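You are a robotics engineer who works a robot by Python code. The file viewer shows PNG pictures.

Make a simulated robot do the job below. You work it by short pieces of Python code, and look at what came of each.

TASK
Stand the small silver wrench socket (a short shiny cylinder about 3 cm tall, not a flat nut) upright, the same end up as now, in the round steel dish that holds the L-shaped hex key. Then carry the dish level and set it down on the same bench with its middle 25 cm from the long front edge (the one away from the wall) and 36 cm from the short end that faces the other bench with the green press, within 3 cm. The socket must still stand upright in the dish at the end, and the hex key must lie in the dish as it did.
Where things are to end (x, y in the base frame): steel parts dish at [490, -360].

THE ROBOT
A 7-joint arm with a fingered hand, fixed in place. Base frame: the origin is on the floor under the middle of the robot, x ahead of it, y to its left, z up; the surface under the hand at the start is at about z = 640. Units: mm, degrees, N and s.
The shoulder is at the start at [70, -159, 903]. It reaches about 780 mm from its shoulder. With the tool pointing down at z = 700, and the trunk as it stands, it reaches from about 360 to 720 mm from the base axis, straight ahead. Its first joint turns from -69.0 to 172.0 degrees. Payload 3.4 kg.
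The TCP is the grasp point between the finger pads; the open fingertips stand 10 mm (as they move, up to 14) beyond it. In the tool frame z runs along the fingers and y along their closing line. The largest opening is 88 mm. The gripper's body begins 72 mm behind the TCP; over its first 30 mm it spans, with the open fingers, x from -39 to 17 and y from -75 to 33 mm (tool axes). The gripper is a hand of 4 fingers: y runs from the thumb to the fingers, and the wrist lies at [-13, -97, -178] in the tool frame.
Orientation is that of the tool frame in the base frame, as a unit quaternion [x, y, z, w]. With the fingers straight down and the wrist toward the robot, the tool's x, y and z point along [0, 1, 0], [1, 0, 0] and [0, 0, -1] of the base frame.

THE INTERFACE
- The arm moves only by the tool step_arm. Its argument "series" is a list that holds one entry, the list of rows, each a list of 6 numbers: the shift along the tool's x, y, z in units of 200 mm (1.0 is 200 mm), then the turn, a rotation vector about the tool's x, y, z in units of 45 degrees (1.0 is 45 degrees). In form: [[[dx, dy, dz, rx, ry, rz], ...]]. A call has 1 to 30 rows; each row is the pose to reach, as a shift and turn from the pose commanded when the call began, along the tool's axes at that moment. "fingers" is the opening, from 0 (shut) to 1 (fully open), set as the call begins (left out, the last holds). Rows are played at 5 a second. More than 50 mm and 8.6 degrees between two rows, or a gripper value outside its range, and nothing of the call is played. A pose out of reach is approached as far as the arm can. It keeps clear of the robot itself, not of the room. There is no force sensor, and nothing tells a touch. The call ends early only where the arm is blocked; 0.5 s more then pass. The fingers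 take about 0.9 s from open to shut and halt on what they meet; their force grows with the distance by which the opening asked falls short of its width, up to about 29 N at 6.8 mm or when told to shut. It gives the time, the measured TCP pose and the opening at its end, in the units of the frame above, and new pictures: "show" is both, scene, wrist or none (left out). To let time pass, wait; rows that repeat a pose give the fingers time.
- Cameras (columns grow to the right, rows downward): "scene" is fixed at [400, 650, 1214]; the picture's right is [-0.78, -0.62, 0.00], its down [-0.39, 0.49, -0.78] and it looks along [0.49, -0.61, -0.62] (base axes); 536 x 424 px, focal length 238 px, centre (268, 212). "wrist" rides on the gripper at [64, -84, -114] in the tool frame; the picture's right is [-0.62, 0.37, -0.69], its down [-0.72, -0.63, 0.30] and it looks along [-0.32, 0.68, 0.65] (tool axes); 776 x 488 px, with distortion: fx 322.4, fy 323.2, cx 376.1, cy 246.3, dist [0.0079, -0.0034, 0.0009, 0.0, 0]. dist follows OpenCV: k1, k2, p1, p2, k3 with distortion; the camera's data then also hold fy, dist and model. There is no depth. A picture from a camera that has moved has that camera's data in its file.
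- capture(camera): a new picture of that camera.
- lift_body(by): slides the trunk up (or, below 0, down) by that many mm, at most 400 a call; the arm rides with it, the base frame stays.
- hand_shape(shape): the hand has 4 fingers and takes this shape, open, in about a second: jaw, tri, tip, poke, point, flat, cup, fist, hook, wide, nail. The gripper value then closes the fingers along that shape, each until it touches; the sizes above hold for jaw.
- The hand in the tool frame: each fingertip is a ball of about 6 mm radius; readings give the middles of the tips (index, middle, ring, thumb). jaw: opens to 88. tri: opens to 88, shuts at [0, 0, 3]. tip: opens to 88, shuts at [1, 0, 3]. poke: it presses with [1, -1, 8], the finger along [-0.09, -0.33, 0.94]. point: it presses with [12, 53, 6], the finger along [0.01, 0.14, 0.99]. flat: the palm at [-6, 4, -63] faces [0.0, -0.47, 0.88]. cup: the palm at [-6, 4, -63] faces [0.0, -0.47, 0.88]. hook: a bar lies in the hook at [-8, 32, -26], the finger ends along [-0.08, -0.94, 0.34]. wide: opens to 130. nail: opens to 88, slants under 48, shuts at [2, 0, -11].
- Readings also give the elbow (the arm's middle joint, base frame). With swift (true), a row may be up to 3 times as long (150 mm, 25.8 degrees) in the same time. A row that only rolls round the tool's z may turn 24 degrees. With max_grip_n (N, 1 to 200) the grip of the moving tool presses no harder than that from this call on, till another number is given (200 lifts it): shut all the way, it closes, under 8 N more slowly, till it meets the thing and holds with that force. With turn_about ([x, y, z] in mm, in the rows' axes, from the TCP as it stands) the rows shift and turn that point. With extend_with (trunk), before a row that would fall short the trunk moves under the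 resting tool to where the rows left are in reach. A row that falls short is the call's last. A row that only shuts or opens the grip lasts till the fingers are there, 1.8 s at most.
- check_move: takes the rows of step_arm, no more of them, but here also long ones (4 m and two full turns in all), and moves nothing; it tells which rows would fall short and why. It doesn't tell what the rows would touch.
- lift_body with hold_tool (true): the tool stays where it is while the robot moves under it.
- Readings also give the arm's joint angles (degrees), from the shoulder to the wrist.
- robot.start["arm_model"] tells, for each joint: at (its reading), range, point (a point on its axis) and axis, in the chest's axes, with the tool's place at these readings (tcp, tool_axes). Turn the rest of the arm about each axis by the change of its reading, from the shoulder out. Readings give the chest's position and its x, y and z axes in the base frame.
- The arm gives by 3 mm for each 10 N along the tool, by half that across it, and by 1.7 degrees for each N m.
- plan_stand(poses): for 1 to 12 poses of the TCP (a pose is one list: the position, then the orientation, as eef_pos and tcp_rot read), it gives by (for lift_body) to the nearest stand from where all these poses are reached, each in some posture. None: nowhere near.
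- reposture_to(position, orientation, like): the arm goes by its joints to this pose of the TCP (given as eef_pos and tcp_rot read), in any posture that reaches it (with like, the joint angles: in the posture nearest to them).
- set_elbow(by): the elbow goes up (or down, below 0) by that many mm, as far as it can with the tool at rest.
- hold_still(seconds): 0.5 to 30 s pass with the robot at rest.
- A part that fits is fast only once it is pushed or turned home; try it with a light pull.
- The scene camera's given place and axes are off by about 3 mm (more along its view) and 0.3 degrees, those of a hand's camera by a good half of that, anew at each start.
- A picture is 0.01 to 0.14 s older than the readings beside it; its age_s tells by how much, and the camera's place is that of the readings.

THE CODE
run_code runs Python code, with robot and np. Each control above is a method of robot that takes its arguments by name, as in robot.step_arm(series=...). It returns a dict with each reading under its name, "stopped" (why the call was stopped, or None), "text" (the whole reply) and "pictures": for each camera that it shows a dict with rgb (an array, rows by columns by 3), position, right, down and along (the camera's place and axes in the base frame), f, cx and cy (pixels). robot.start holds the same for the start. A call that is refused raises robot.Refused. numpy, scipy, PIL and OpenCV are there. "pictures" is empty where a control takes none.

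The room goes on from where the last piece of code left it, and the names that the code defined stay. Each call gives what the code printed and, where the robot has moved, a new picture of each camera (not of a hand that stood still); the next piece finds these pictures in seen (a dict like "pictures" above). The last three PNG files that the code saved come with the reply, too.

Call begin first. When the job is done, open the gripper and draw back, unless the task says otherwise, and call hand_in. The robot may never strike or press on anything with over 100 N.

Request:
begin()

```text
The code runs in /workdir/runs/start0.
time: 0.0
eef_pos: [319.1, -446.1, 858.9]
tcp_rot: [0.707, 0.708, 0.001, -0.001]
gripper_width: 87.5
shape: jaw
fingertips: [[5.2, 49.3, 2.2], [-8.6, 49.7, 2.7], [-22.5, 49.6, -1.0], [-0.2, -49.6, 1.3]]
joint angles: [146.1, -1.3, -80.5, 113.4, -104.4, 74.6, 71.4]
elbow: [229.9, -179.6, 1132.9]
trunk travel left (down, up): [-525.0, 315.0]
chest position: [-0.2, -1.5, 902.4]
chest axes: [[1.0, 0.0002, -0.0002], [-0.0002, 1.0, 0.0014], [0.0002, -0.0014, 1.0]]
at 0 s; pictures: scene, wrist
```

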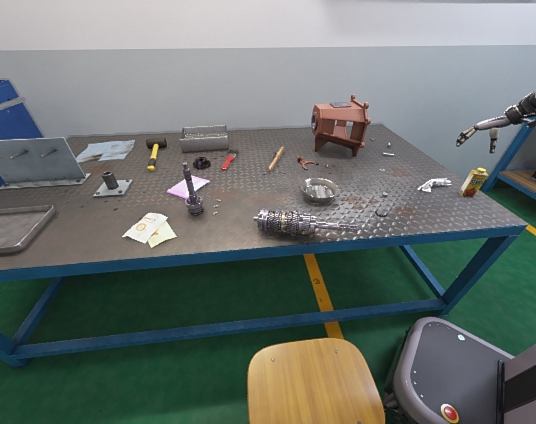

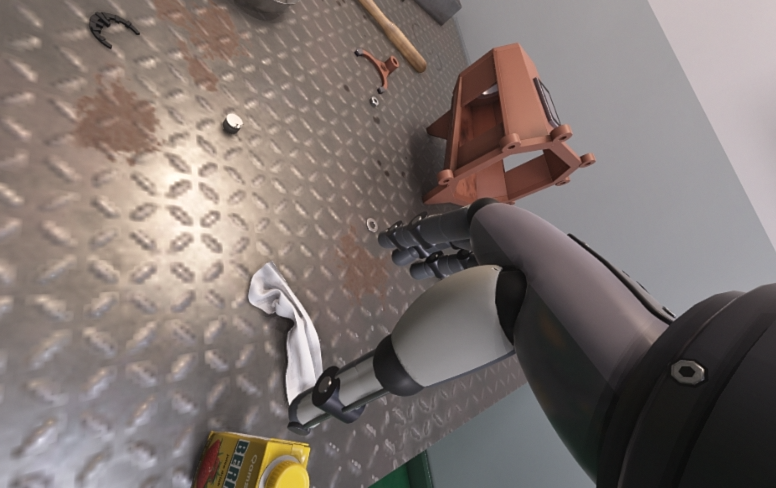

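```python
import numpy as np, cv2
from PIL import Image
s=robot.start
for k,v in s.items():
    if k!='pictures': print(k,v)
for c,p in s['pictures'].items():
    print(c,{k:v for k,v in p.items() if k!='rgb'})
im=Image.fromarray(s['pictures']['scene']['rgb'])
im.crop((230,80,536,270)).resize((306*5,190*5),Image.BICUBIC).save('a.png')
Image.fromarray(s['pictures']['wrist']['rgb']).resize((1552,976),Image.BICUBIC).save('b.png')
```

```text
stopped None
text time: 0.0
eef_pos: [319.1, -446.1, 858.9]
tcp_rot: [0.707, 0.708, 0.001, -0.001]
gripper_width: 87.5
shape: jaw
fingertips: [[5.2, 49.3, 2.2], [-8.6, 49.7, 2.7], [-22.5, 49.6, -1.0], [-0.2, -49.6, 1.3]]
joint angles: [146.1, -1.3, -80.5, 113.4, -104.4, 74.6, 71.4]
elbow: [229.9, -179.6, 1132.9]
trunk travel left (down, up): [-525.0, 315.0]
chest position: [-0.2, -1.5, 902.4]
chest axes: [[1.0, 0.0002, -0.0002], [-0.0002, 1.0, 0.0014], [0.0002, -0.0014, 1.0]]
time 0.0
eef_pos [319.1, -446.1, 858.9]
tcp_rot [0.707, 0.708, 0.001, -0.001]
gripper_width 87.5
shape jaw
fingertips [[5.2, 49.3, 2.2], [-8.6, 49.7, 2.7], [-22.5, 49.6, -1.0], [-0.2, -49.6, 1.3]]
joint angles [146.1, -1.3, -80.5, 113.4, -104.4, 74.6, 71.4]
elbow [229.9, -179.6, 1132.9]
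trunk travel left (down, up) [-525.0, 315.0]
chest position [-0.2, -1.5, 902.4]
chest axes [[1.0, 0.0002, -0.0002], [-0.0002, 1.0, 0.0014], [0.0002, -0.0014, 1.0]]
arm_model {'at': [146.06, -1.29, -80.51, 113.39, -104.43, 74.58, 71.43], 'range': [[-66.0, 170.0], [-23.0, 147.0], [-147.0, 147.0], [2.0, 144.0], [-164.0, 164.0], [-115.0, 115.0], [-172.0, 172.0]], 'point': [[69.8, -90.9, 0.4], [69.8, -157.5, 0.5], [116.6, -155.6, 70.1], [230.2, -179.1, 230.5], [238.6, -275.2, 214.4], [221.8, -457.0, 135.8], [254.9, -457.0, 91.9]], 'axis': [[0.0, -1.0, 0.0014], [0.8297, -0.0008, -0.5582], [0.558, 0.0237, 0.8295], [0.8163, 0.164, -0.5539], [-0.0846, -0.9145, -0.3956], [0.7568, -0.3172, 0.5715], [0.6023, -0.0011, -0.7983]], 'slides': [False, False, False, False, False, False, False], 'tcp': [318.7, -444.6, -42.0], 'tool_axes': [[-0.0004, 1.0, -0.0017], [1.0, 0.0004, 0.0006], [0.0006, -0.0017, -1.0]]}
scene {'position': array([ 400.,  650., 1214.]), 'right': array([-0.7827, -0.6223,  0.    ]), 'down': array([-0.3879,  0.4879, -0.782 ]), 'along': array([ 0.4867, -0.6121, -0.6233]), 'f': 238.2, 'cx': 268.0, 'cy': 212.0, 'age_s': 0.036}
wrist {'position': array([ 236.4, -382.6,  973.2]), 'right': array([ 0.3678, -0.6215,  0.6917]), 'down': array([-0.63  , -0.7137, -0.3063]), 'along': array([ 0.6839, -0.3231, -0.654 ]), 'f': 322.4, 'cx': 376.1, 'cy': 246.3, 'fy': 323.2, 'dist': array([ 0.0079, -0.0034,  0.0009,  0.    ,  0.    ]), 'model': 'radial', 'age_s': 0.046}
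at 0 s; pictures: a.png, b.png
```

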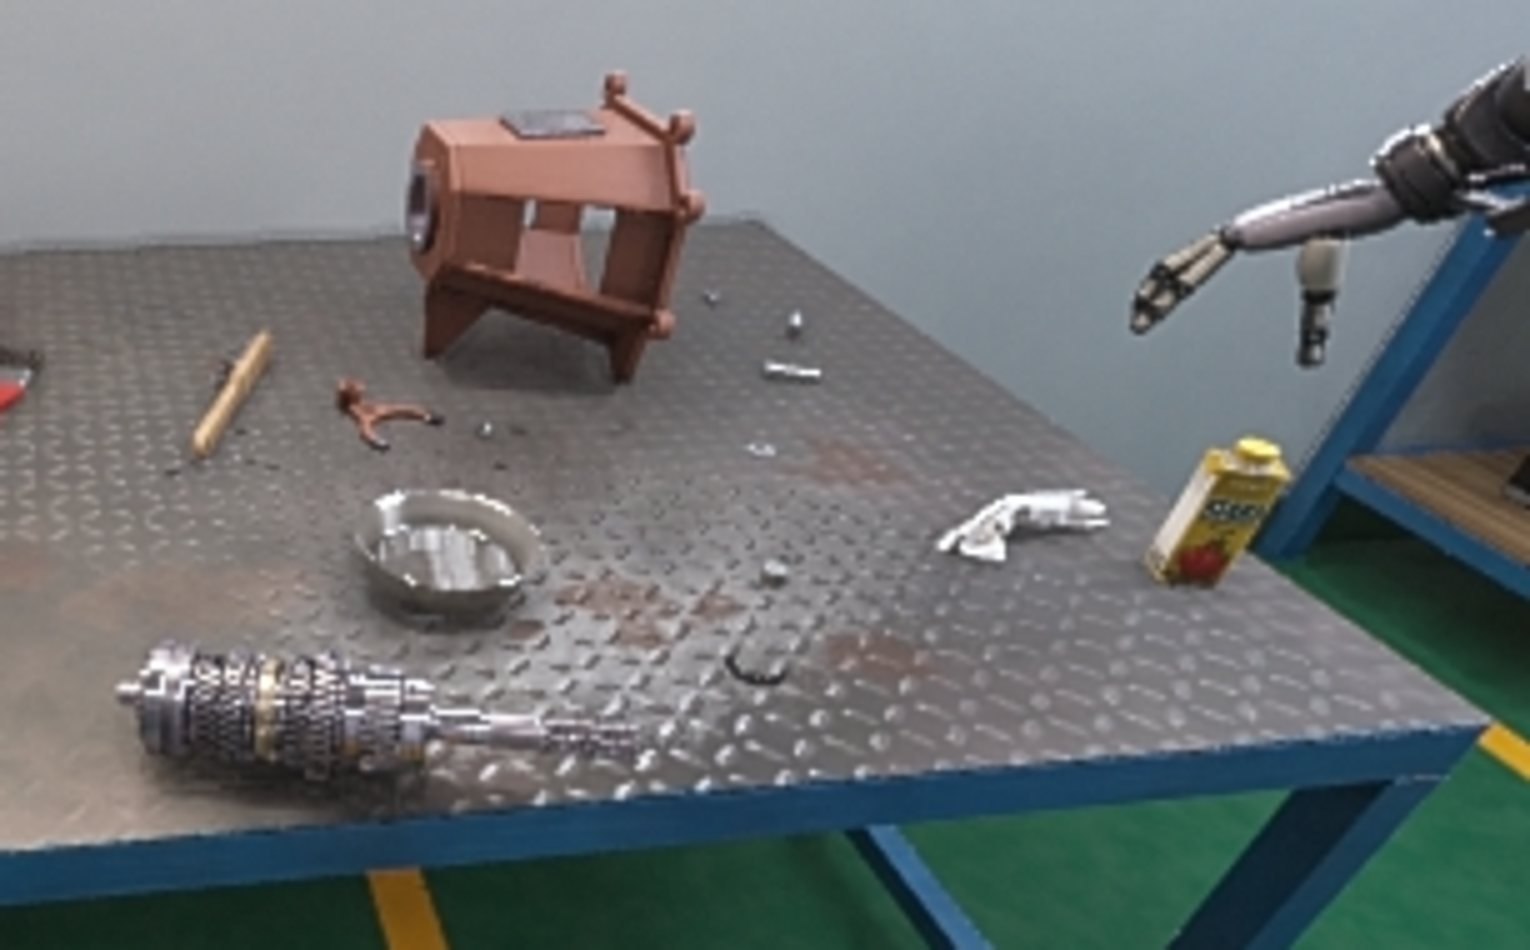

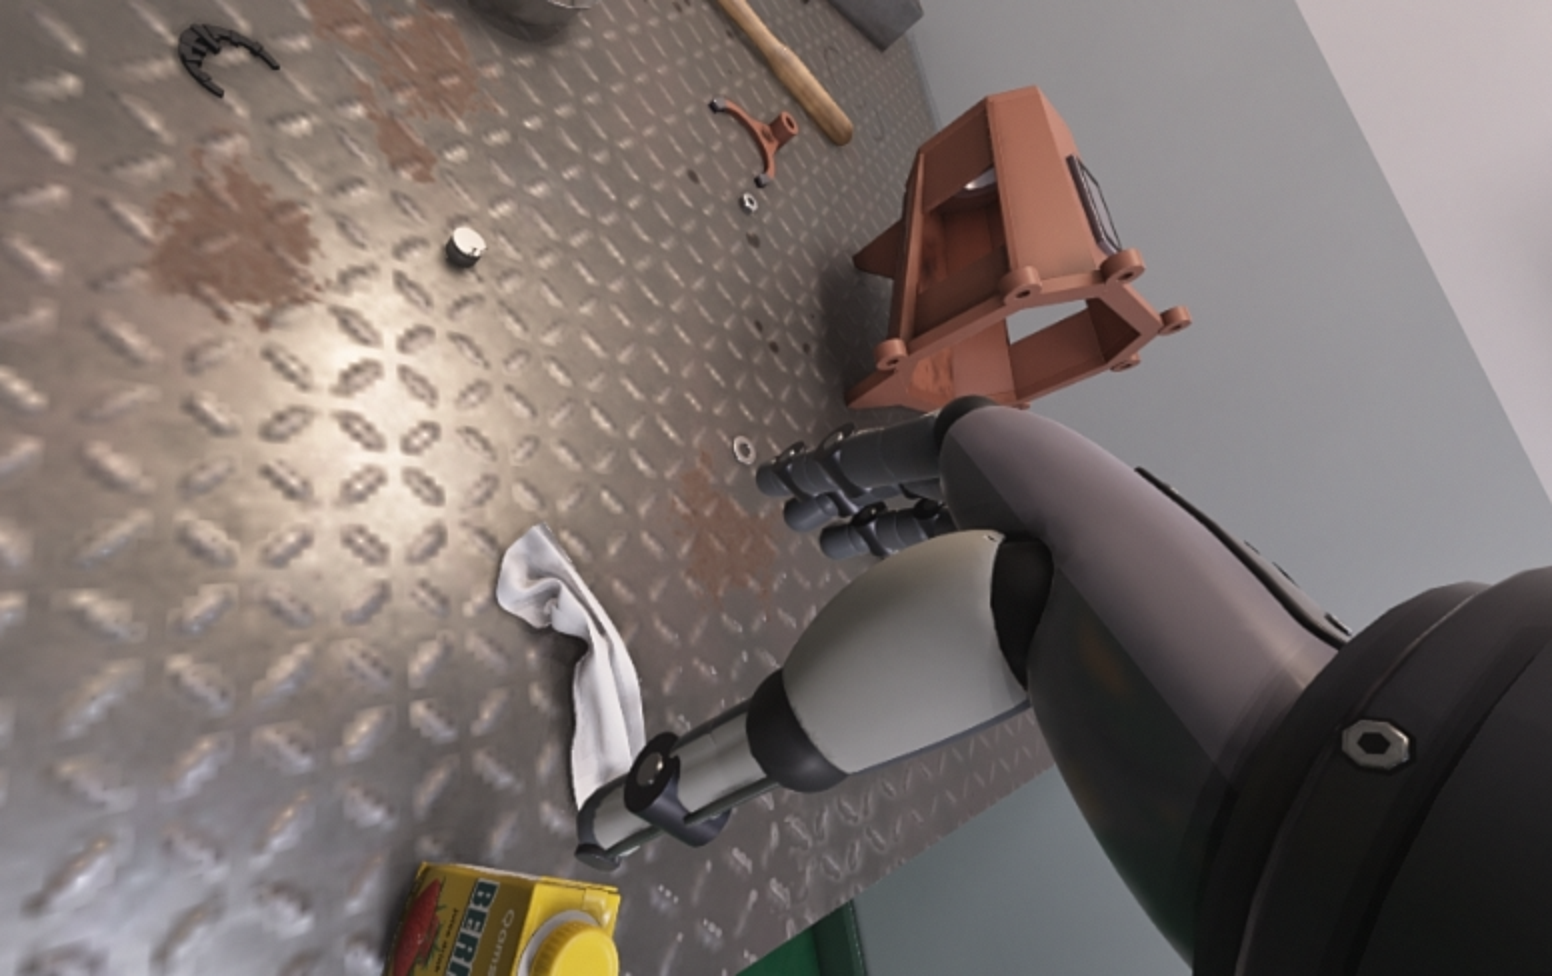

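```python
from scipy.spatial.transform import Rotation as R
def ray(p,u,v):
    if 'dist' in p and p['dist'] is not None:
        K=np.array([[p['f'],0,p['cx']],[0,p['fy'],p['cy']],[0,0,1]])
        x,y=cv2.undistortPoints(np.array([[[u,v]]],float),K,np.array(p['dist'],float))[0,0]
    else:
        x,y=(u-p['cx'])/p['f'],(v-p['cy'])/p['f']
    d=np.array(p['along'])+x*np.array(p['right'])+y*np.array(p['down'])
    return np.array(p['position'],float),d/np.linalg.norm(d)
def onz(p,u,v,z=640):
    o,d=ray(p,u,v); return o+d*(z-o[2])/d[2]
def proj(p,X):
    X=np.atleast_2d(np.array(X,float))-np.array(p['position'])
    c=np.stack([X@p['right'],X@p['down'],X@p['along']],1)
    x,y=c[:,0]/c[:,2],c[:,1]/c[:,2]
    if 'dist' in p and p['dist'] is not None:
        k1,k2,p1,p2,k3=p['dist'];r2=x*x+y*y
        s=1+k1*r2+k2*r2*r2+k3*r2**3
        x,y=x*s+2*p1*x*y+p2*(r2+2*x*x),y*s+p1*(r2+2*y*y)+2*p2*x*y
    return np.stack([p['cx']+p['f']*x,p['cy']+p.get('fy',p['f'])*y],1).squeeze()
def tri(rays):
    A=np.zeros((3,3));b=np.zeros(3)
    for o,d in rays:
        M=np.eye(3)-np.outer(d,d);A+=M;b+=M@o
    X=np.linalg.solve(A,b)
    return X,[float(np.linalg.norm(np.cross(X-o,d))) for o,d in rays]
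np.set_printoptions(precision=1,suppress=True)
S0=s['pictures']['scene'];W0=s['pictures']['wrist']
def sc(u,v): return 230+u/5-0.4,80+v/5-0.4
for n,(u,v) in dict(dish=(450,575),cyl=(773,578),sock2=(795,335),nut=(710,298),lying=(792,373),washer=(762,450),cornerFR=(1487,725),cornerBR=(755,220),frontedge=(0,853),carton=(1190,575),clip=(757,670),shaftend=(640,745),gear=(140,750),cloth1=(945,545),cloth2=(1105,520),hfoot1=(430,355),hfoot2=(622,380)).items():
    print(n,onz(S0,*sc(u,v)))
print(tri([ray(S0,*sc(773,567)),ray(W0,233,121)]))
print(tri([ray(S0,*sc(762,450)),ray(W0,371.5,225)]))
print(tri([ray(S0,*sc(485,430)),ray(W0,374.5,101)]))
```

```text
dish [ 750.3 -143.4  640. ]
cyl [ 533.6 -309.9  640. ]
sock2 [ 676.6 -840.7  640. ]
nut [ 795.6 -891.2  640. ]
lying [ 646.9 -732.2  640. ]
washer [ 614.8 -531.9  640. ]
cornerFR [  67.6 -440.7  640. ]
cornerBR [  849.2 -1223.8   640. ]
frontedge [822.2 317.6 640. ]
carton [ 257.2 -535.4  640. ]
clip [ 503.  -175.6  640. ]
shaftend [539.9 -37.8 640. ]
gear [814.8 187.4 640. ]
cloth1 [ 431.5 -456.5  640. ]
cloth2 [ 327.4 -592.4  640. ]
hfoot1 [ 985.6 -523.5  640. ]
hfoot2 [ 787.7 -597.6  640. ]
(array([ 531.6, -296.4,  654.6]), [4.336558116474743, 4.33655811647493])
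(array([ 611.3, -521.8,  642.1]), [3.0943828107197033, 3.0943828107194875])
(array([ 843.3, -382.4,  647.6]), [1.1356309971996026, 1.135630997199429])
at 0 s; pictures: none, as the robot has not moved
```

```python
last=s
def pose(r=None):
    r=r or last
    return np.array(r['eef_pos'],float),R.from_quat(r['tcp_rot'])
RD=R.from_matrix(np.array([[0,1,0],[1,0,0],[0,0,-1]],float).T)
def rows_to(P,Q,step=30,astep=6,P0=None,Q0=None,ease=False):
    p0,q0=pose()
    if P0 is not None: p0=P0
    if Q0 is not None: q0=Q0
    d=q0.inv().apply(np.array(P,float)-p0); rv=np.degrees((q0.inv()*Q).as_rotvec())
    n=max(1,int(np.ceil(max(np.linalg.norm(d)/step,np.linalg.norm(rv)/astep)*(1.57 if ease else 1))))
    ts=np.arange(1,n+1)/n
    if ease: ts=(1-np.cos(np.pi*ts))/2
    return [list(d*t/200)+list(rv*t/45) for t in ts]
def rep(r):
    print('t',r.get('time'),'pos',r['eef_pos'],'rot',r['tcp_rot'],'w',r['gripper_width'],'stopped',r['stopped'],'\n  j',r['joint angles'],'elbow',r['elbow'],'chest',r['chest position'][2])
def move(P,Q=None,step=30,astep=6,ease=False,quiet=False,**kw):
    global last
    if Q is None: Q=pose()[1]
    rows=rows_to(P,Q,step,astep,ease=ease)
    assert len(rows)<=30,len(rows)
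    r=robot.step_arm(series=[[[float(x) for x in w] for w in rows]],**kw)
    last=r
    if not quiet: rep(r)
    if r['stopped']: print(r['text'])
    return r
def chk(P,Q):
    r=robot.check_move(series=[[[float(x) for x in w] for w in rows_to(P,Q,45,8)]])
    print(r['text'])
def cap(c='wrist'):
    return robot.capture(camera=c)['pictures'][c]
def crop(p,u,v,h,name,k=None,w=None):
    w=w or h
    k=k or max(1,int(500/h))
    u,v=int(round(u)),int(round(v))
    im=Image.fromarray(p['rgb']).crop((u-w,v-h,u+w,v+h)).resize((2*w*k,2*h*k),Image.BICUBIC)
    im.save(name); print(name,'origin',u-w,v-h,'scale',k)
chk([520,-290,820],RD)
r=move([520,-290,820],RD)
W1=cap()
crop(W1,*proj(W1,[532,-298,650]),50,'a.png')
```

```text
every row is in reach
fingertips at the last pose, as now bent (base frame): [[569.0, -285.0, 818.0], [570.0, -299.0, 817.0], [570.0, -313.0, 820.0], [470.0, -290.0, 819.0]]
t 3.2 pos [519.6, -291.6, 818.9] rot [0.707, 0.708, 0.001, -0.001] w 87.5 stopped None 
  j [147.3, -13.4, -39.6, 105.4, -102.5, 42.6, 102.7] elbow [239.4, -111.8, 1124.1] chest 902.4
a.png origin 189 289 scale 10
at 3 s; pictures: scene, wrist, a.png
```

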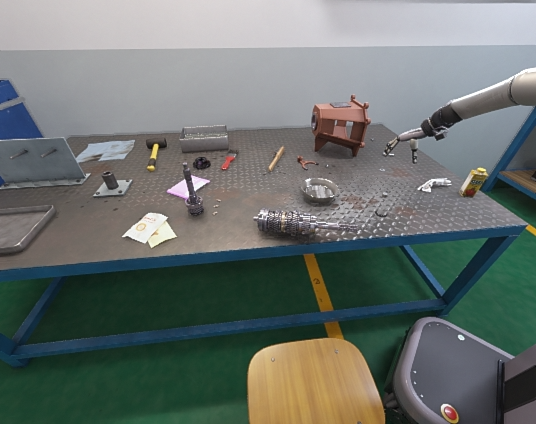

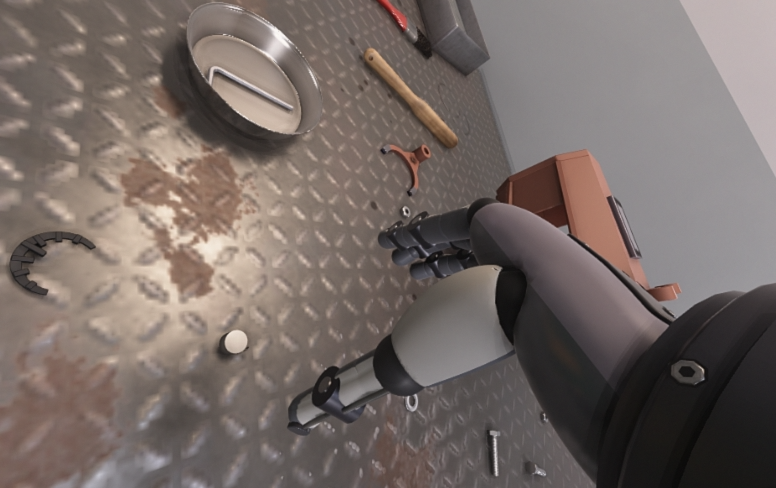

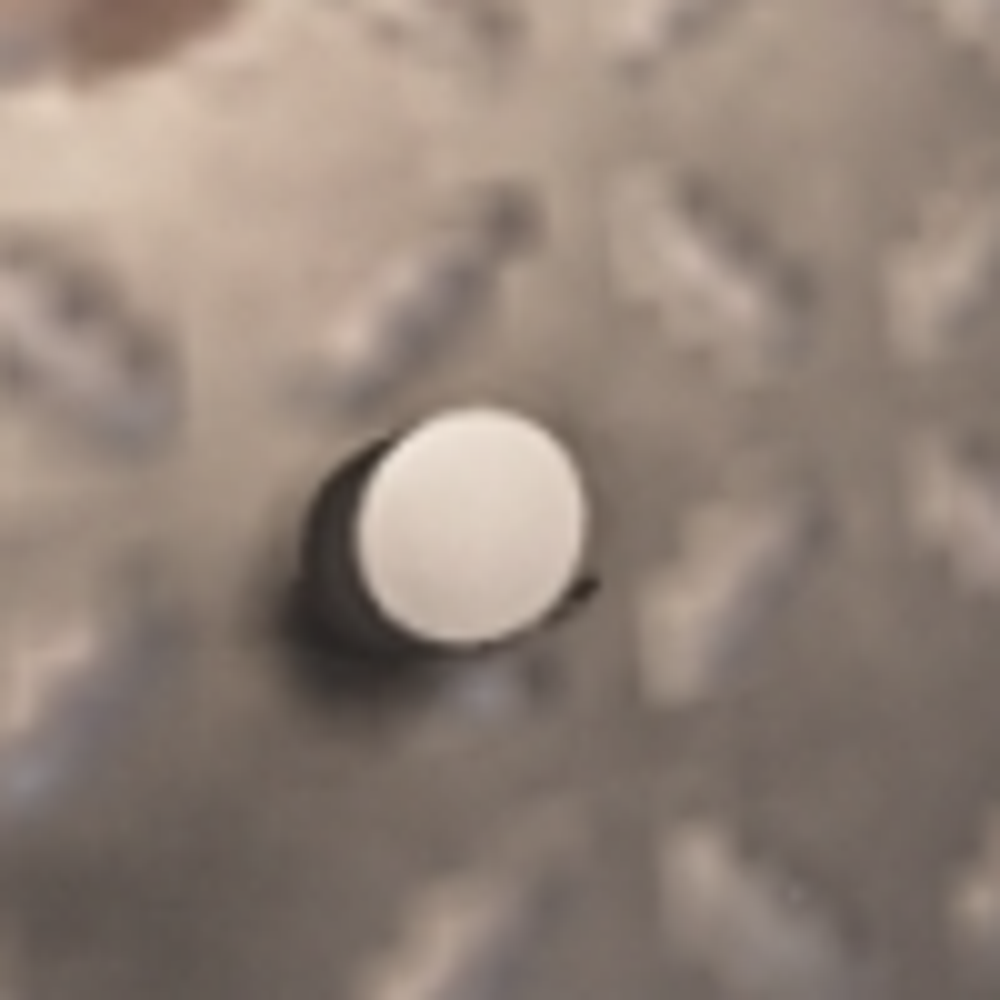

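```python
crop(W0,233,123,25,'a.png')
crop(W1,255,75,80,'b.png',k=6)
crop(seen['scene'],190,190,60,'c.png',k=8,w=100)
print(tri([ray(W1,235.7,341),ray(W0,233.2,120.5)]))
print(tri([ray(W1,411.5,403),ray(W0,371.3,225)]))
```

```text
a.png origin 208 98 scale 20
b.png origin 175 -5 scale 6
c.png origin 90 130 scale 8
(array([ 527.9, -295.6,  653.6]), [0.31984595984016856, 0.31984595984013753])
(array([ 604.1, -518.9,  644.2]), [0.005044718215156577, 0.005044718215113424])
at 3 s; pictures: a.png, b.png, c.png
```

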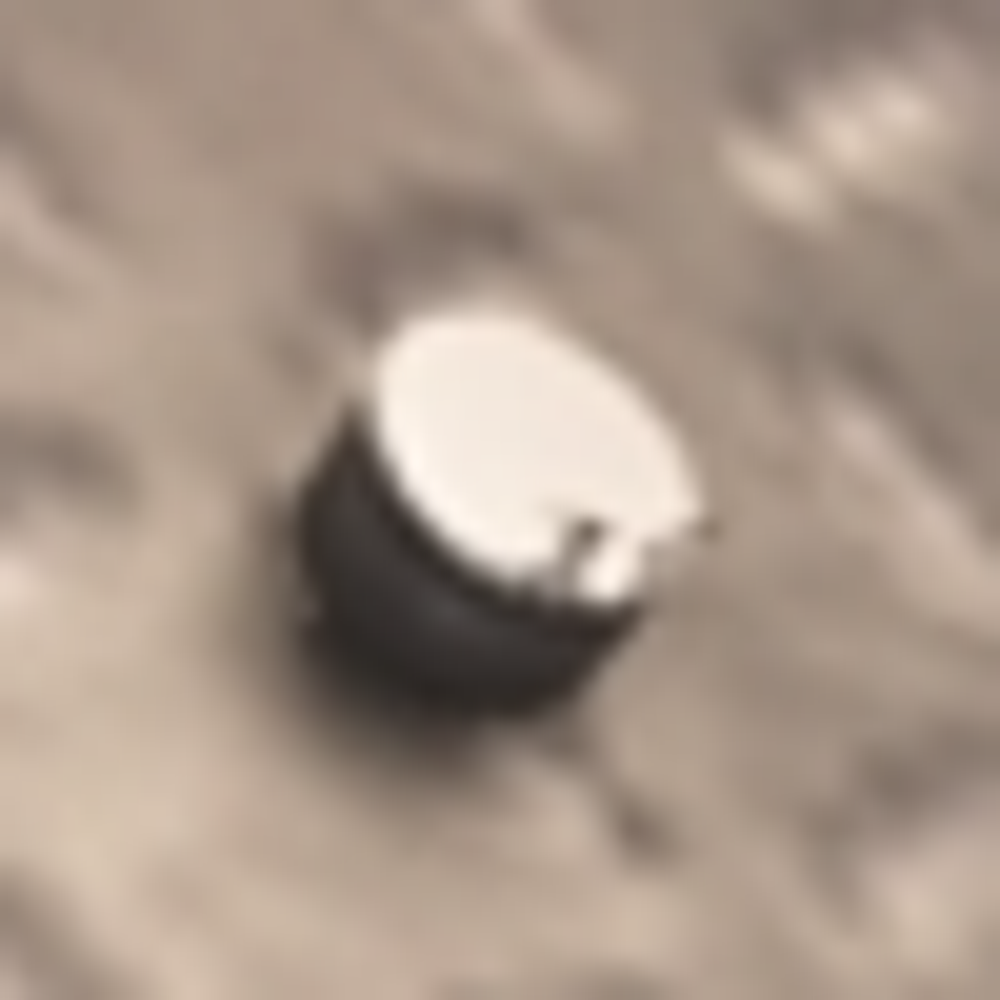

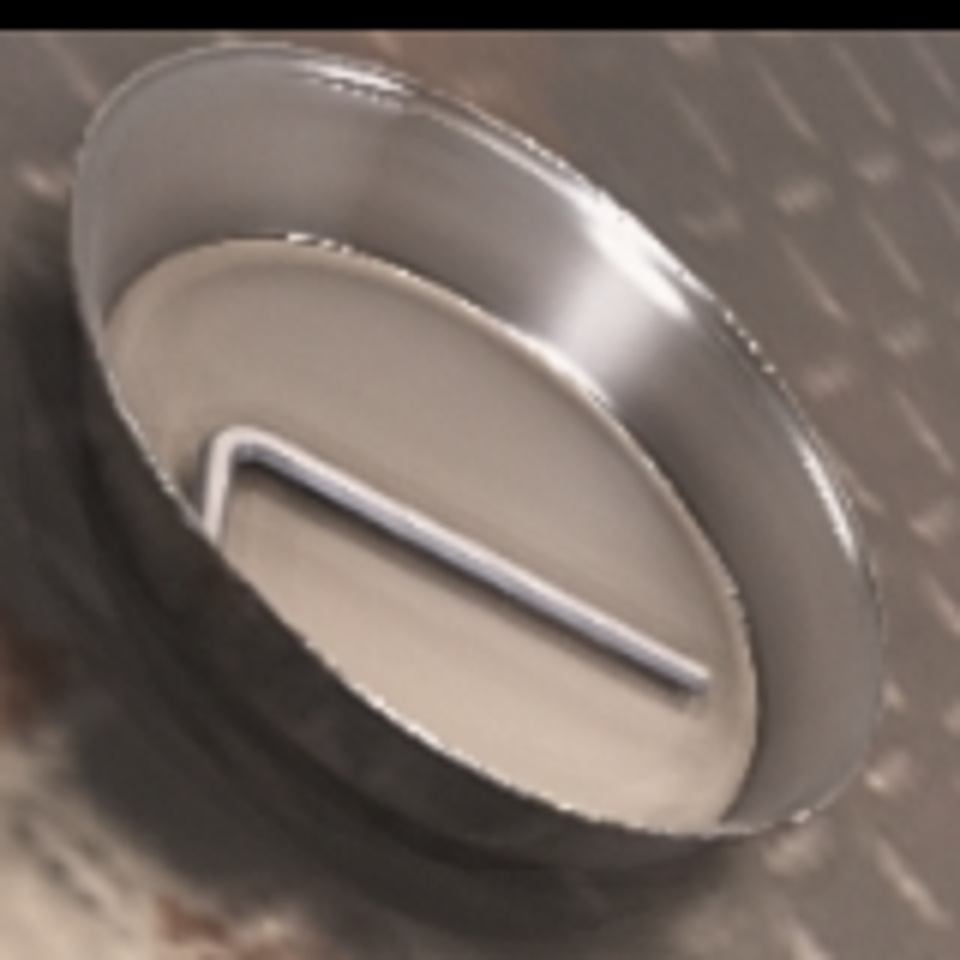

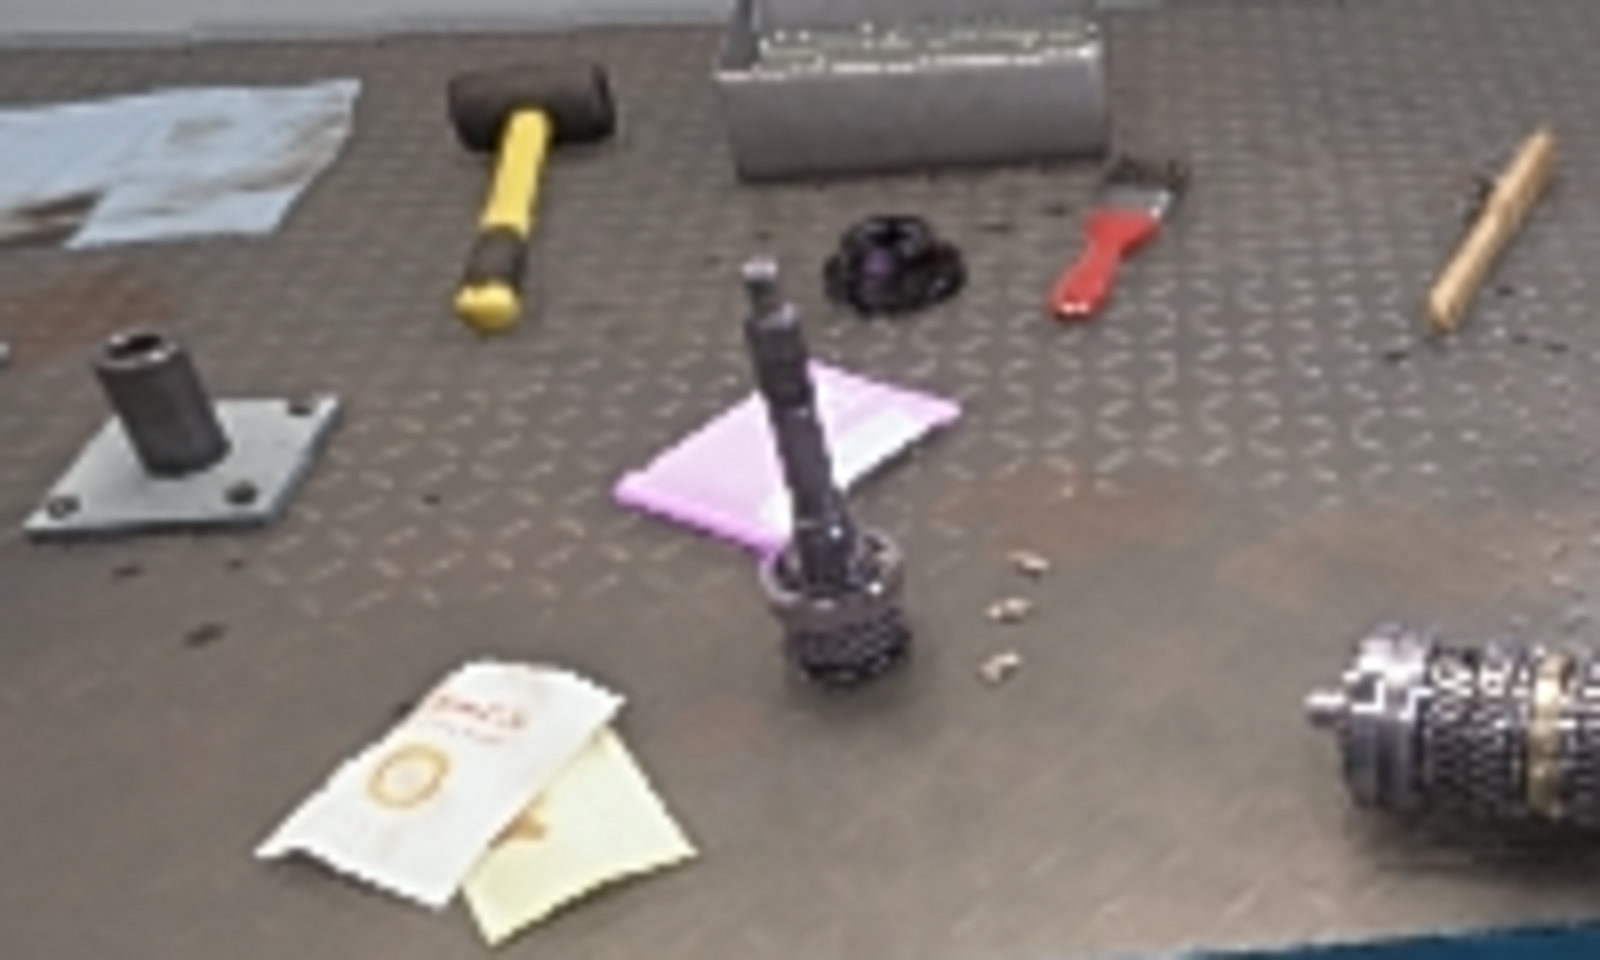

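```python
ims=[cap('scene')['rgb'].astype(float) for i in range(4)]
Sa=dict(seen['scene']);Sa['rgb']=np.mean(ims,0).astype(np.uint8)
crop(Sa,345,205,40,'a.png',k=10,w=80)
crop(Sa,450,195,45,'b.png',k=10,w=80)
crop(W1,480,430,58,'c.png',k=8,w=100)
```

```text
a.png origin 265 165 scale 10
b.png origin 370 150 scale 10
c.png origin 380 372 scale 8
at 3 s; pictures: a.png, b.png, c.png
```

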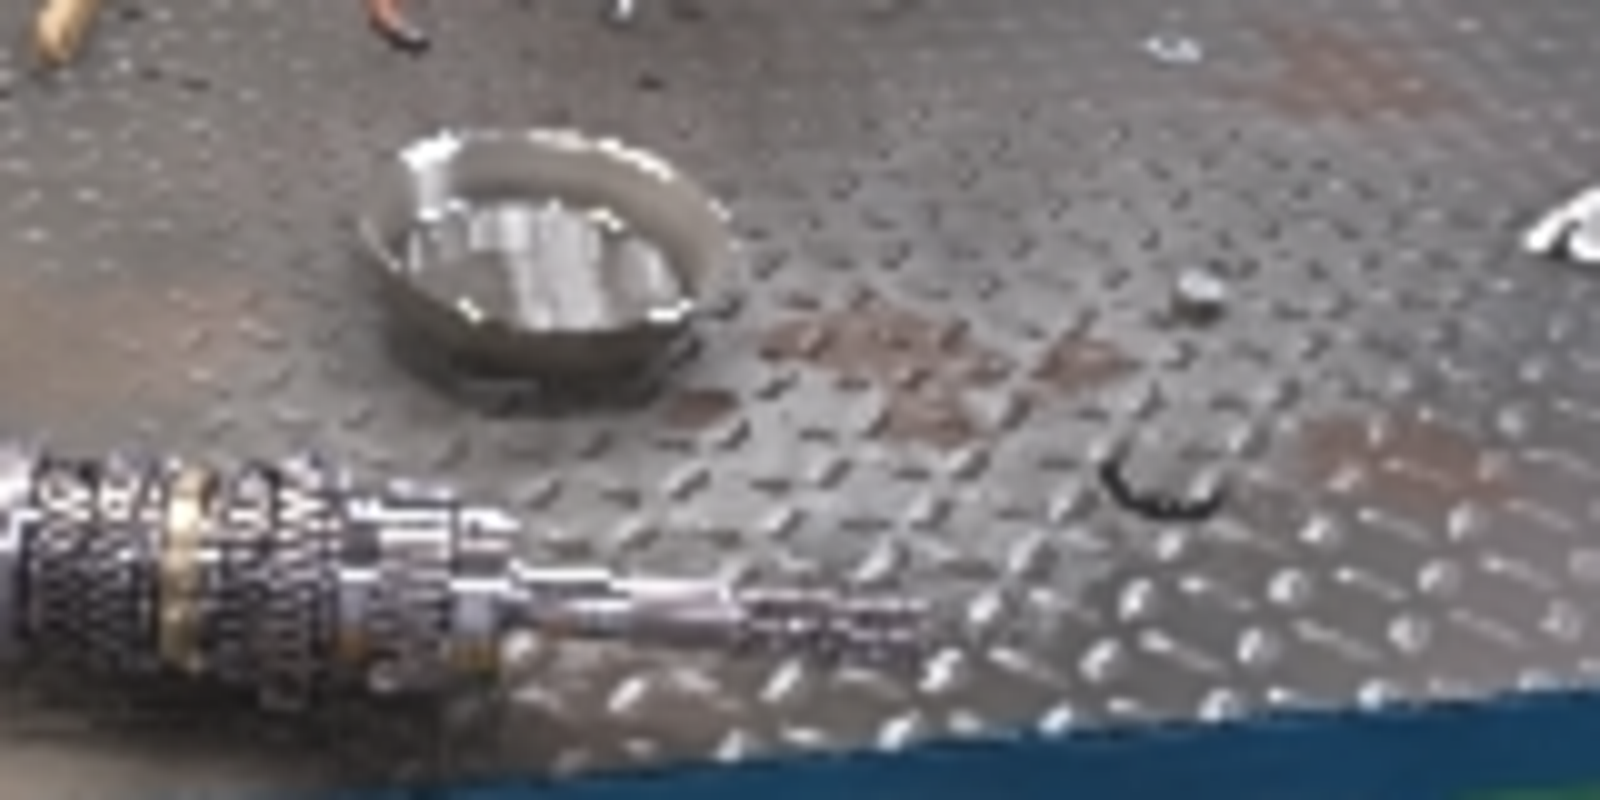

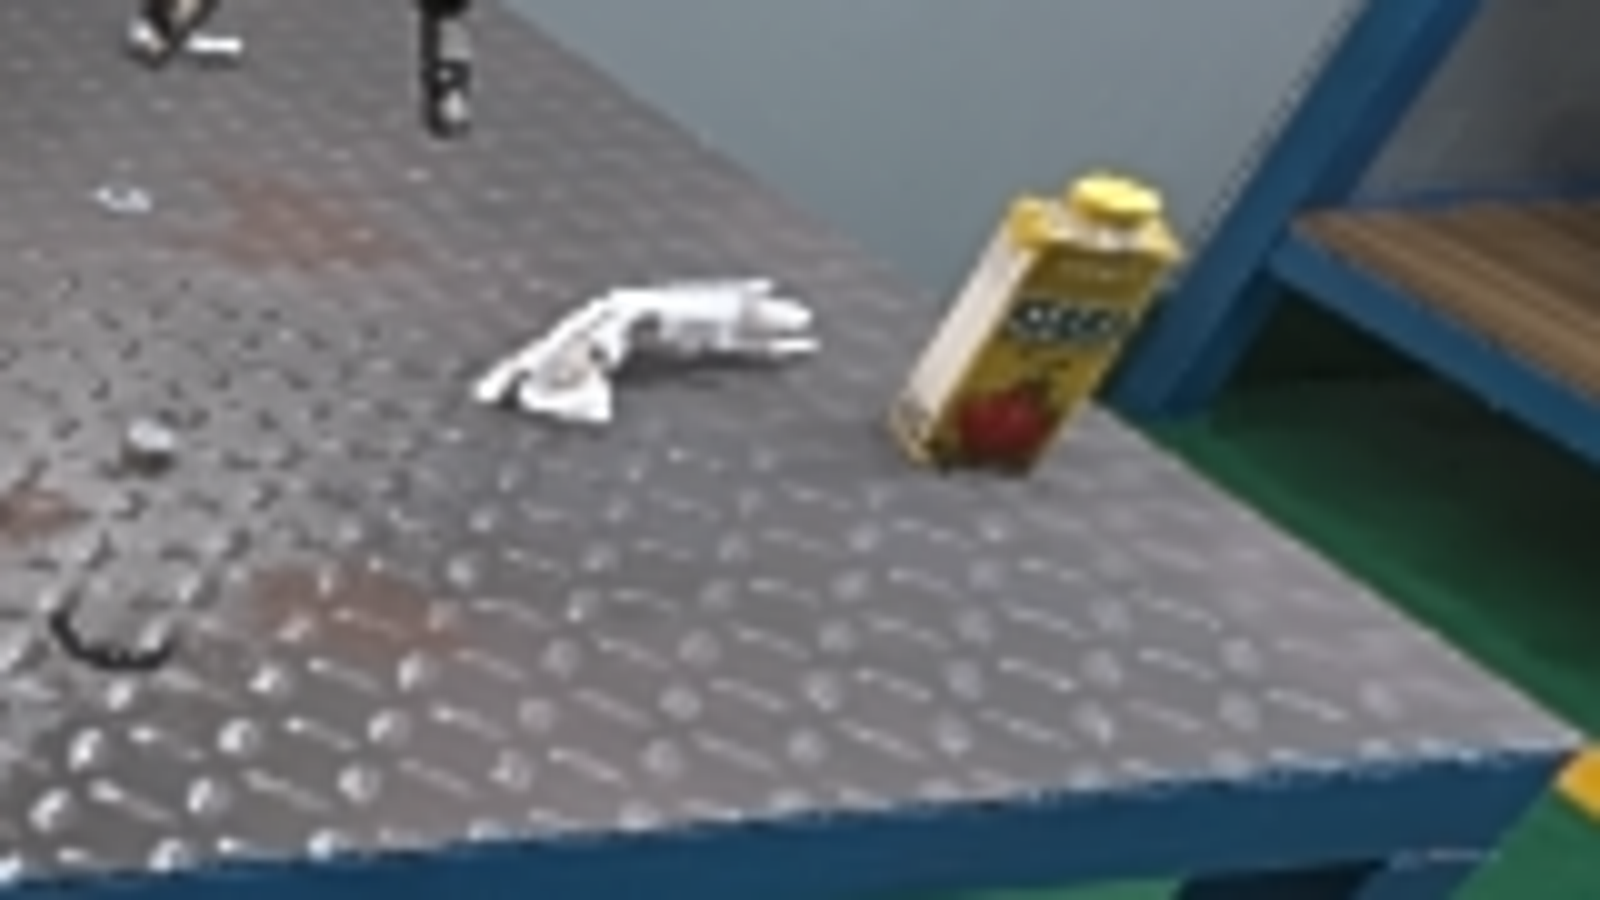

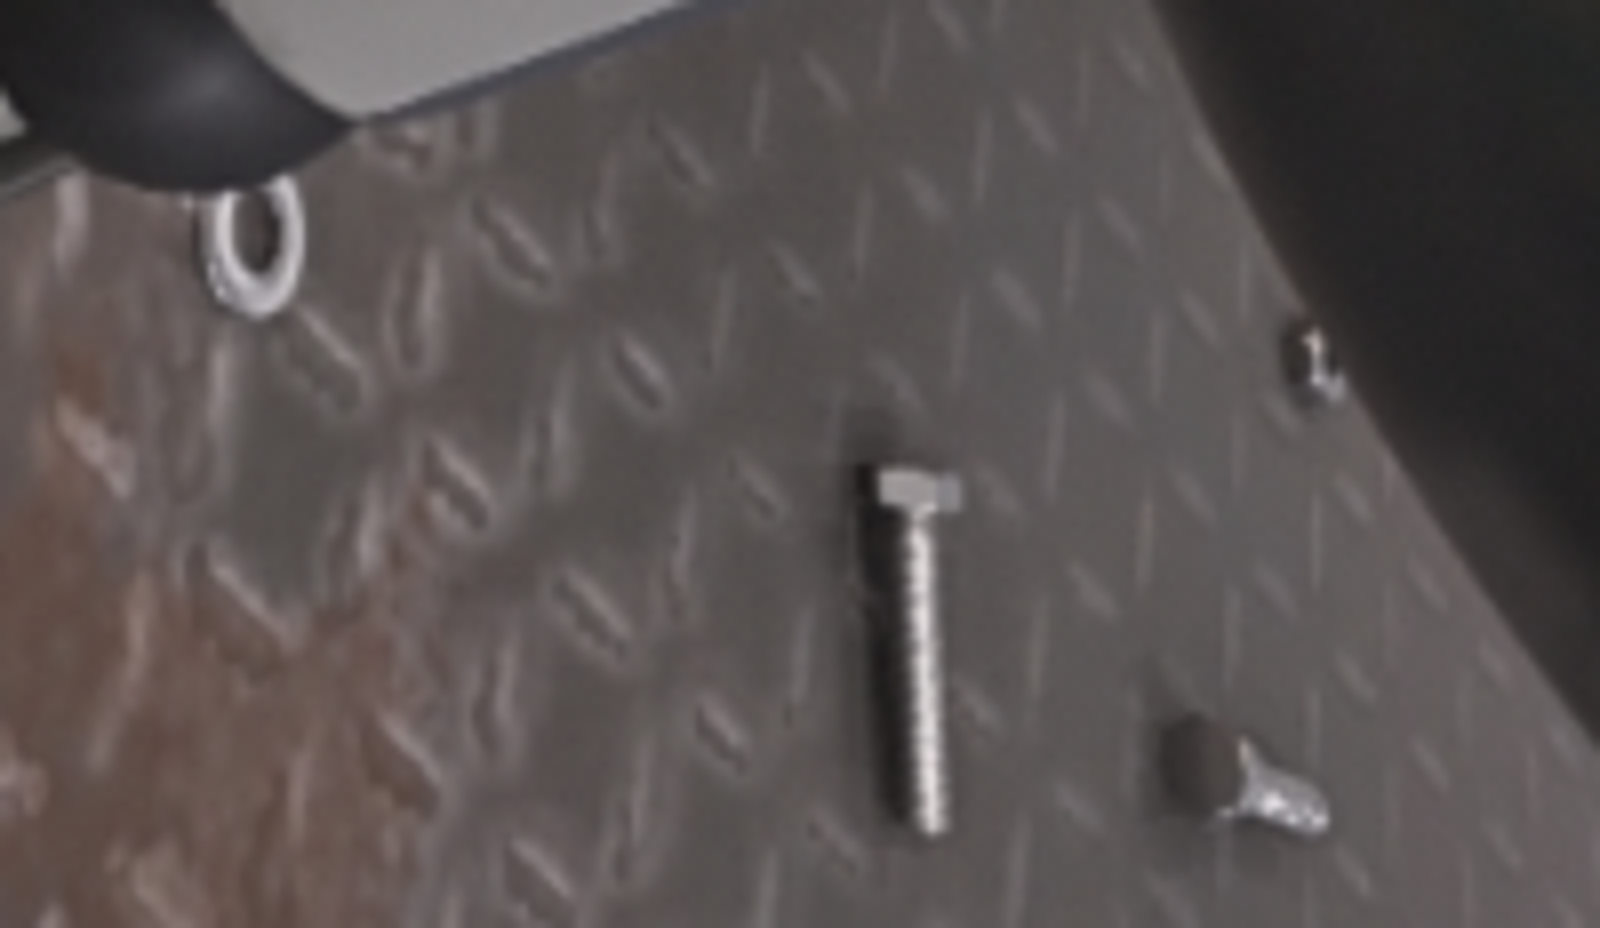

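```python
r=move([465,-340,715],RD)
W2=cap()
crop(W2,*proj(W2,[528,-296,655]),50,'a.png')
```

```text
t 4.8 pos [465.1, -338.2, 716.4] rot [0.707, 0.708, -0.003, 0.003] w 87.5 stopped None 
  j [143.3, 2.2, -36.9, 115.6, -81.6, 34.7, 65.6] elbow [254.3, -186.4, 1113.4] chest 902.2
a.png origin 247 162 scale 10
at 5 s; pictures: scene, wrist, a.png
```

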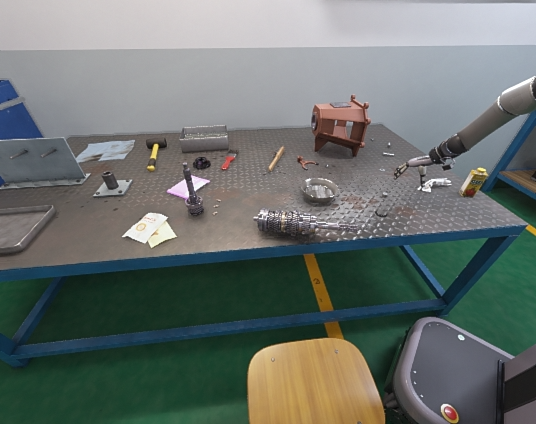

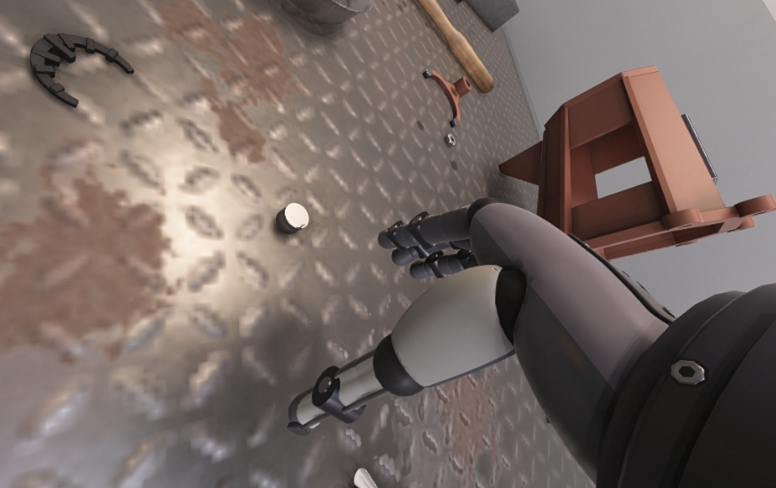

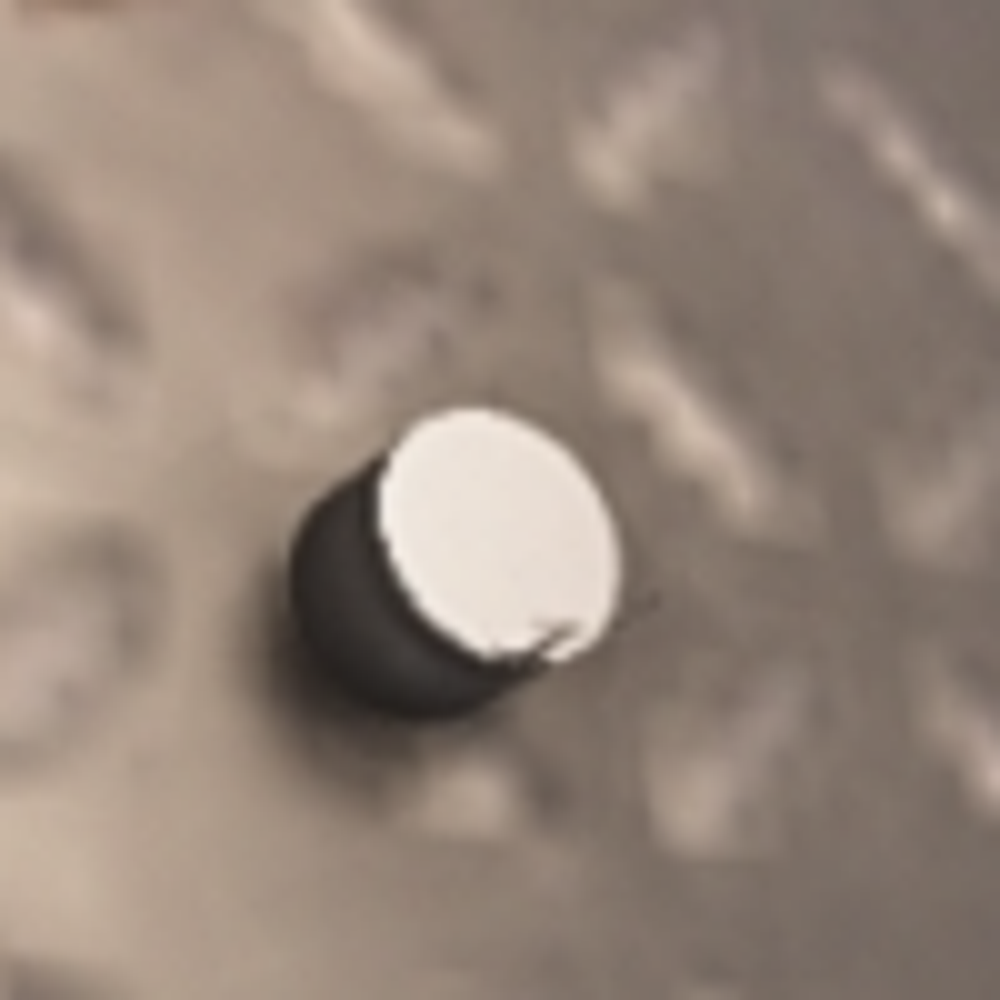

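```python
def Rz(a): return R.from_euler('z',a,degrees=True)
C=np.array([528,-296,650.])
Q=Rz(45)*RD
P=C+Q.apply([-25,-20,-55])
print(P);chk(P,Q)
r=move(P,Q)
W3=cap()
crop(W3,*proj(W3,[528,-296,655]),50,'a.png')
Q=Rz(-40)*RD
P=C+Q.apply([-25,-20,-55])
print(P);chk(P,Q)
```

```text
[ 531.5 -327.8  705. ]
every row is in reach
fingertips at the last pose, as now bent (base frame): [[563.0, -291.0, 703.0], [574.0, -300.0, 702.0], [583.0, -310.0, 705.0], [496.0, -364.0, 704.0]]
t 7.0 pos [532.1, -328.0, 705.3] rot [0.384, 0.923, 0.0, -0.001] w 87.5 stopped None 
  j [127.0, 11.5, -34.9, 81.3, -109.8, 61.8, 62.2] elbow [298.3, -230.6, 1049.1] chest 902.2
a.png origin 240 218 scale 10
[ 496.6 -302.3  705. ]
every row is in reach
fingertips at the last pose, as now bent (base frame): [[537.0, -331.0, 703.0], [529.0, -342.0, 702.0], [520.0, -353.0, 705.0], [458.0, -271.0, 704.0]]
at 7 s; pictures: scene, wrist, a.png
```

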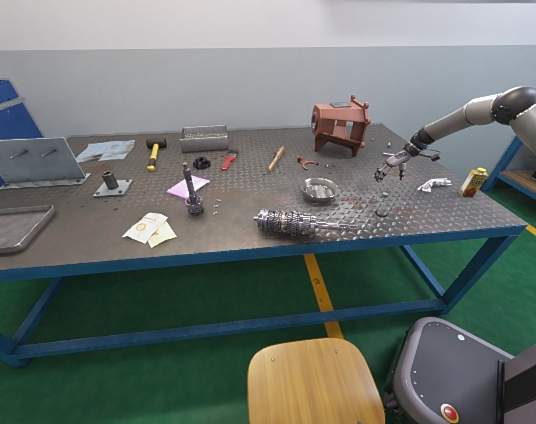

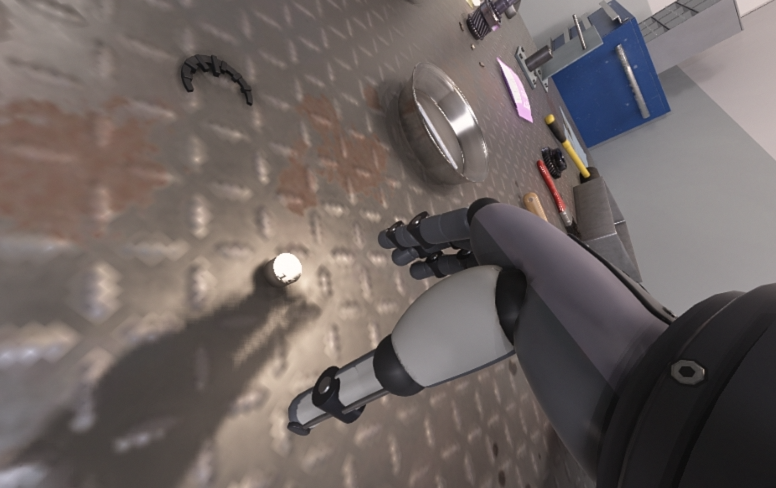

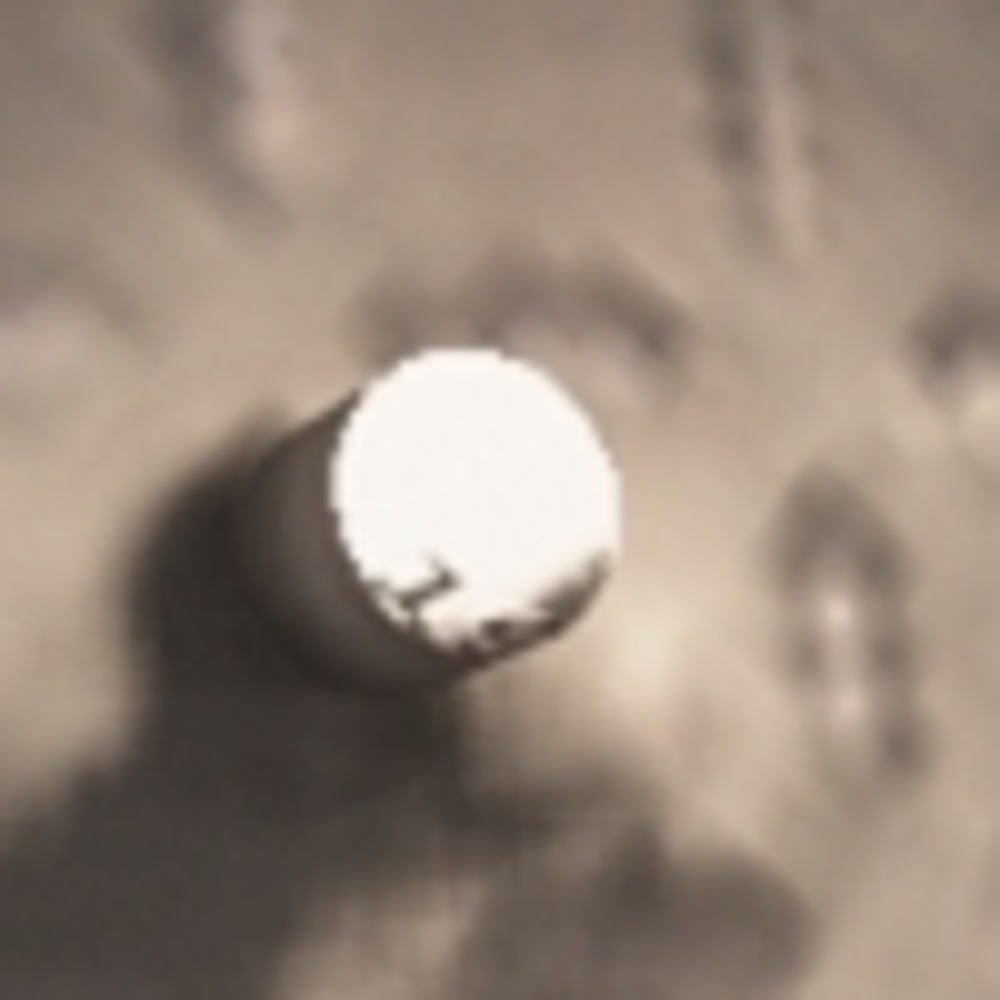

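```python
print('disc',tri([ray(W1,235.7,341),ray(W0,234.0,120.2),ray(W2,247+49.9-.5,162+53.5-.5),ray(W3,240+47.5-.5,218+50.2-.5)]))
print('speck',tri([ray(W2,247+65.5-.5,162+60.3-.5),ray(W0,208+710/20-.5,98+528/20-.5)]))
print('sliver',tri([ray(W2,247+57.5-.5,162+63-.5),ray(W0,208+590/20-.5,98+528/20-.5),ray(W1,189+59.5-.5,289+58-.5),ray(W3,240+45-.5,218+57.8-.5)]))
Q=Rz(20)*RD
P=np.array([700,-215,770.])
chk(P,Q)
move([560,-300,770],Rz(35)*RD)
move(P,Q)
W4=cap()
crop(W4,*proj(W4,[750,-143,660]),120,'a.png',k=4)
```

```text
disc (array([ 527. , -296.1,  654.9]), [0.8857830347082805, 0.5197136549741981, 1.1706634251610089, 0.8575404794987804])
speck (array([ 524.9, -306.4,  664.5]), [0.3583910941988129, 0.3583910941987705])
sliver (array([ 524.1, -303.1,  659.2]), [2.1714934810339024, 1.4226280958619633, 4.973059297264196, 3.1433766971168455])
every row is in reach
fingertips at the last pose, as now bent (base frame): [[744.0, -195.0, 769.0], [750.0, -208.0, 768.0], [754.0, -221.0, 771.0], [653.0, -233.0, 769.0]]
t 8.6 pos [561.5, -301.0, 769.3] rot [0.463, 0.886, 0.002, 0.001] w 87.5 stopped None 
  j [133.0, 3.7, -36.4, 82.0, -108.7, 59.4, 78.1] elbow [288.3, -193.9, 1077.9] chest 902.7
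t 10.7 pos [698.0, -214.9, 770.4] rot [0.572, 0.82, -0.001, -0.003] w 87.5 stopped None 
  j [112.0, -4.3, -40.9, 44.1, -108.9, 54.1, 122.5] elbow [337.3, -157.3, 987.9] chest 902.7
a.png origin 145 102 scale 4
at 11 s; pictures: scene, wrist, a.png
```

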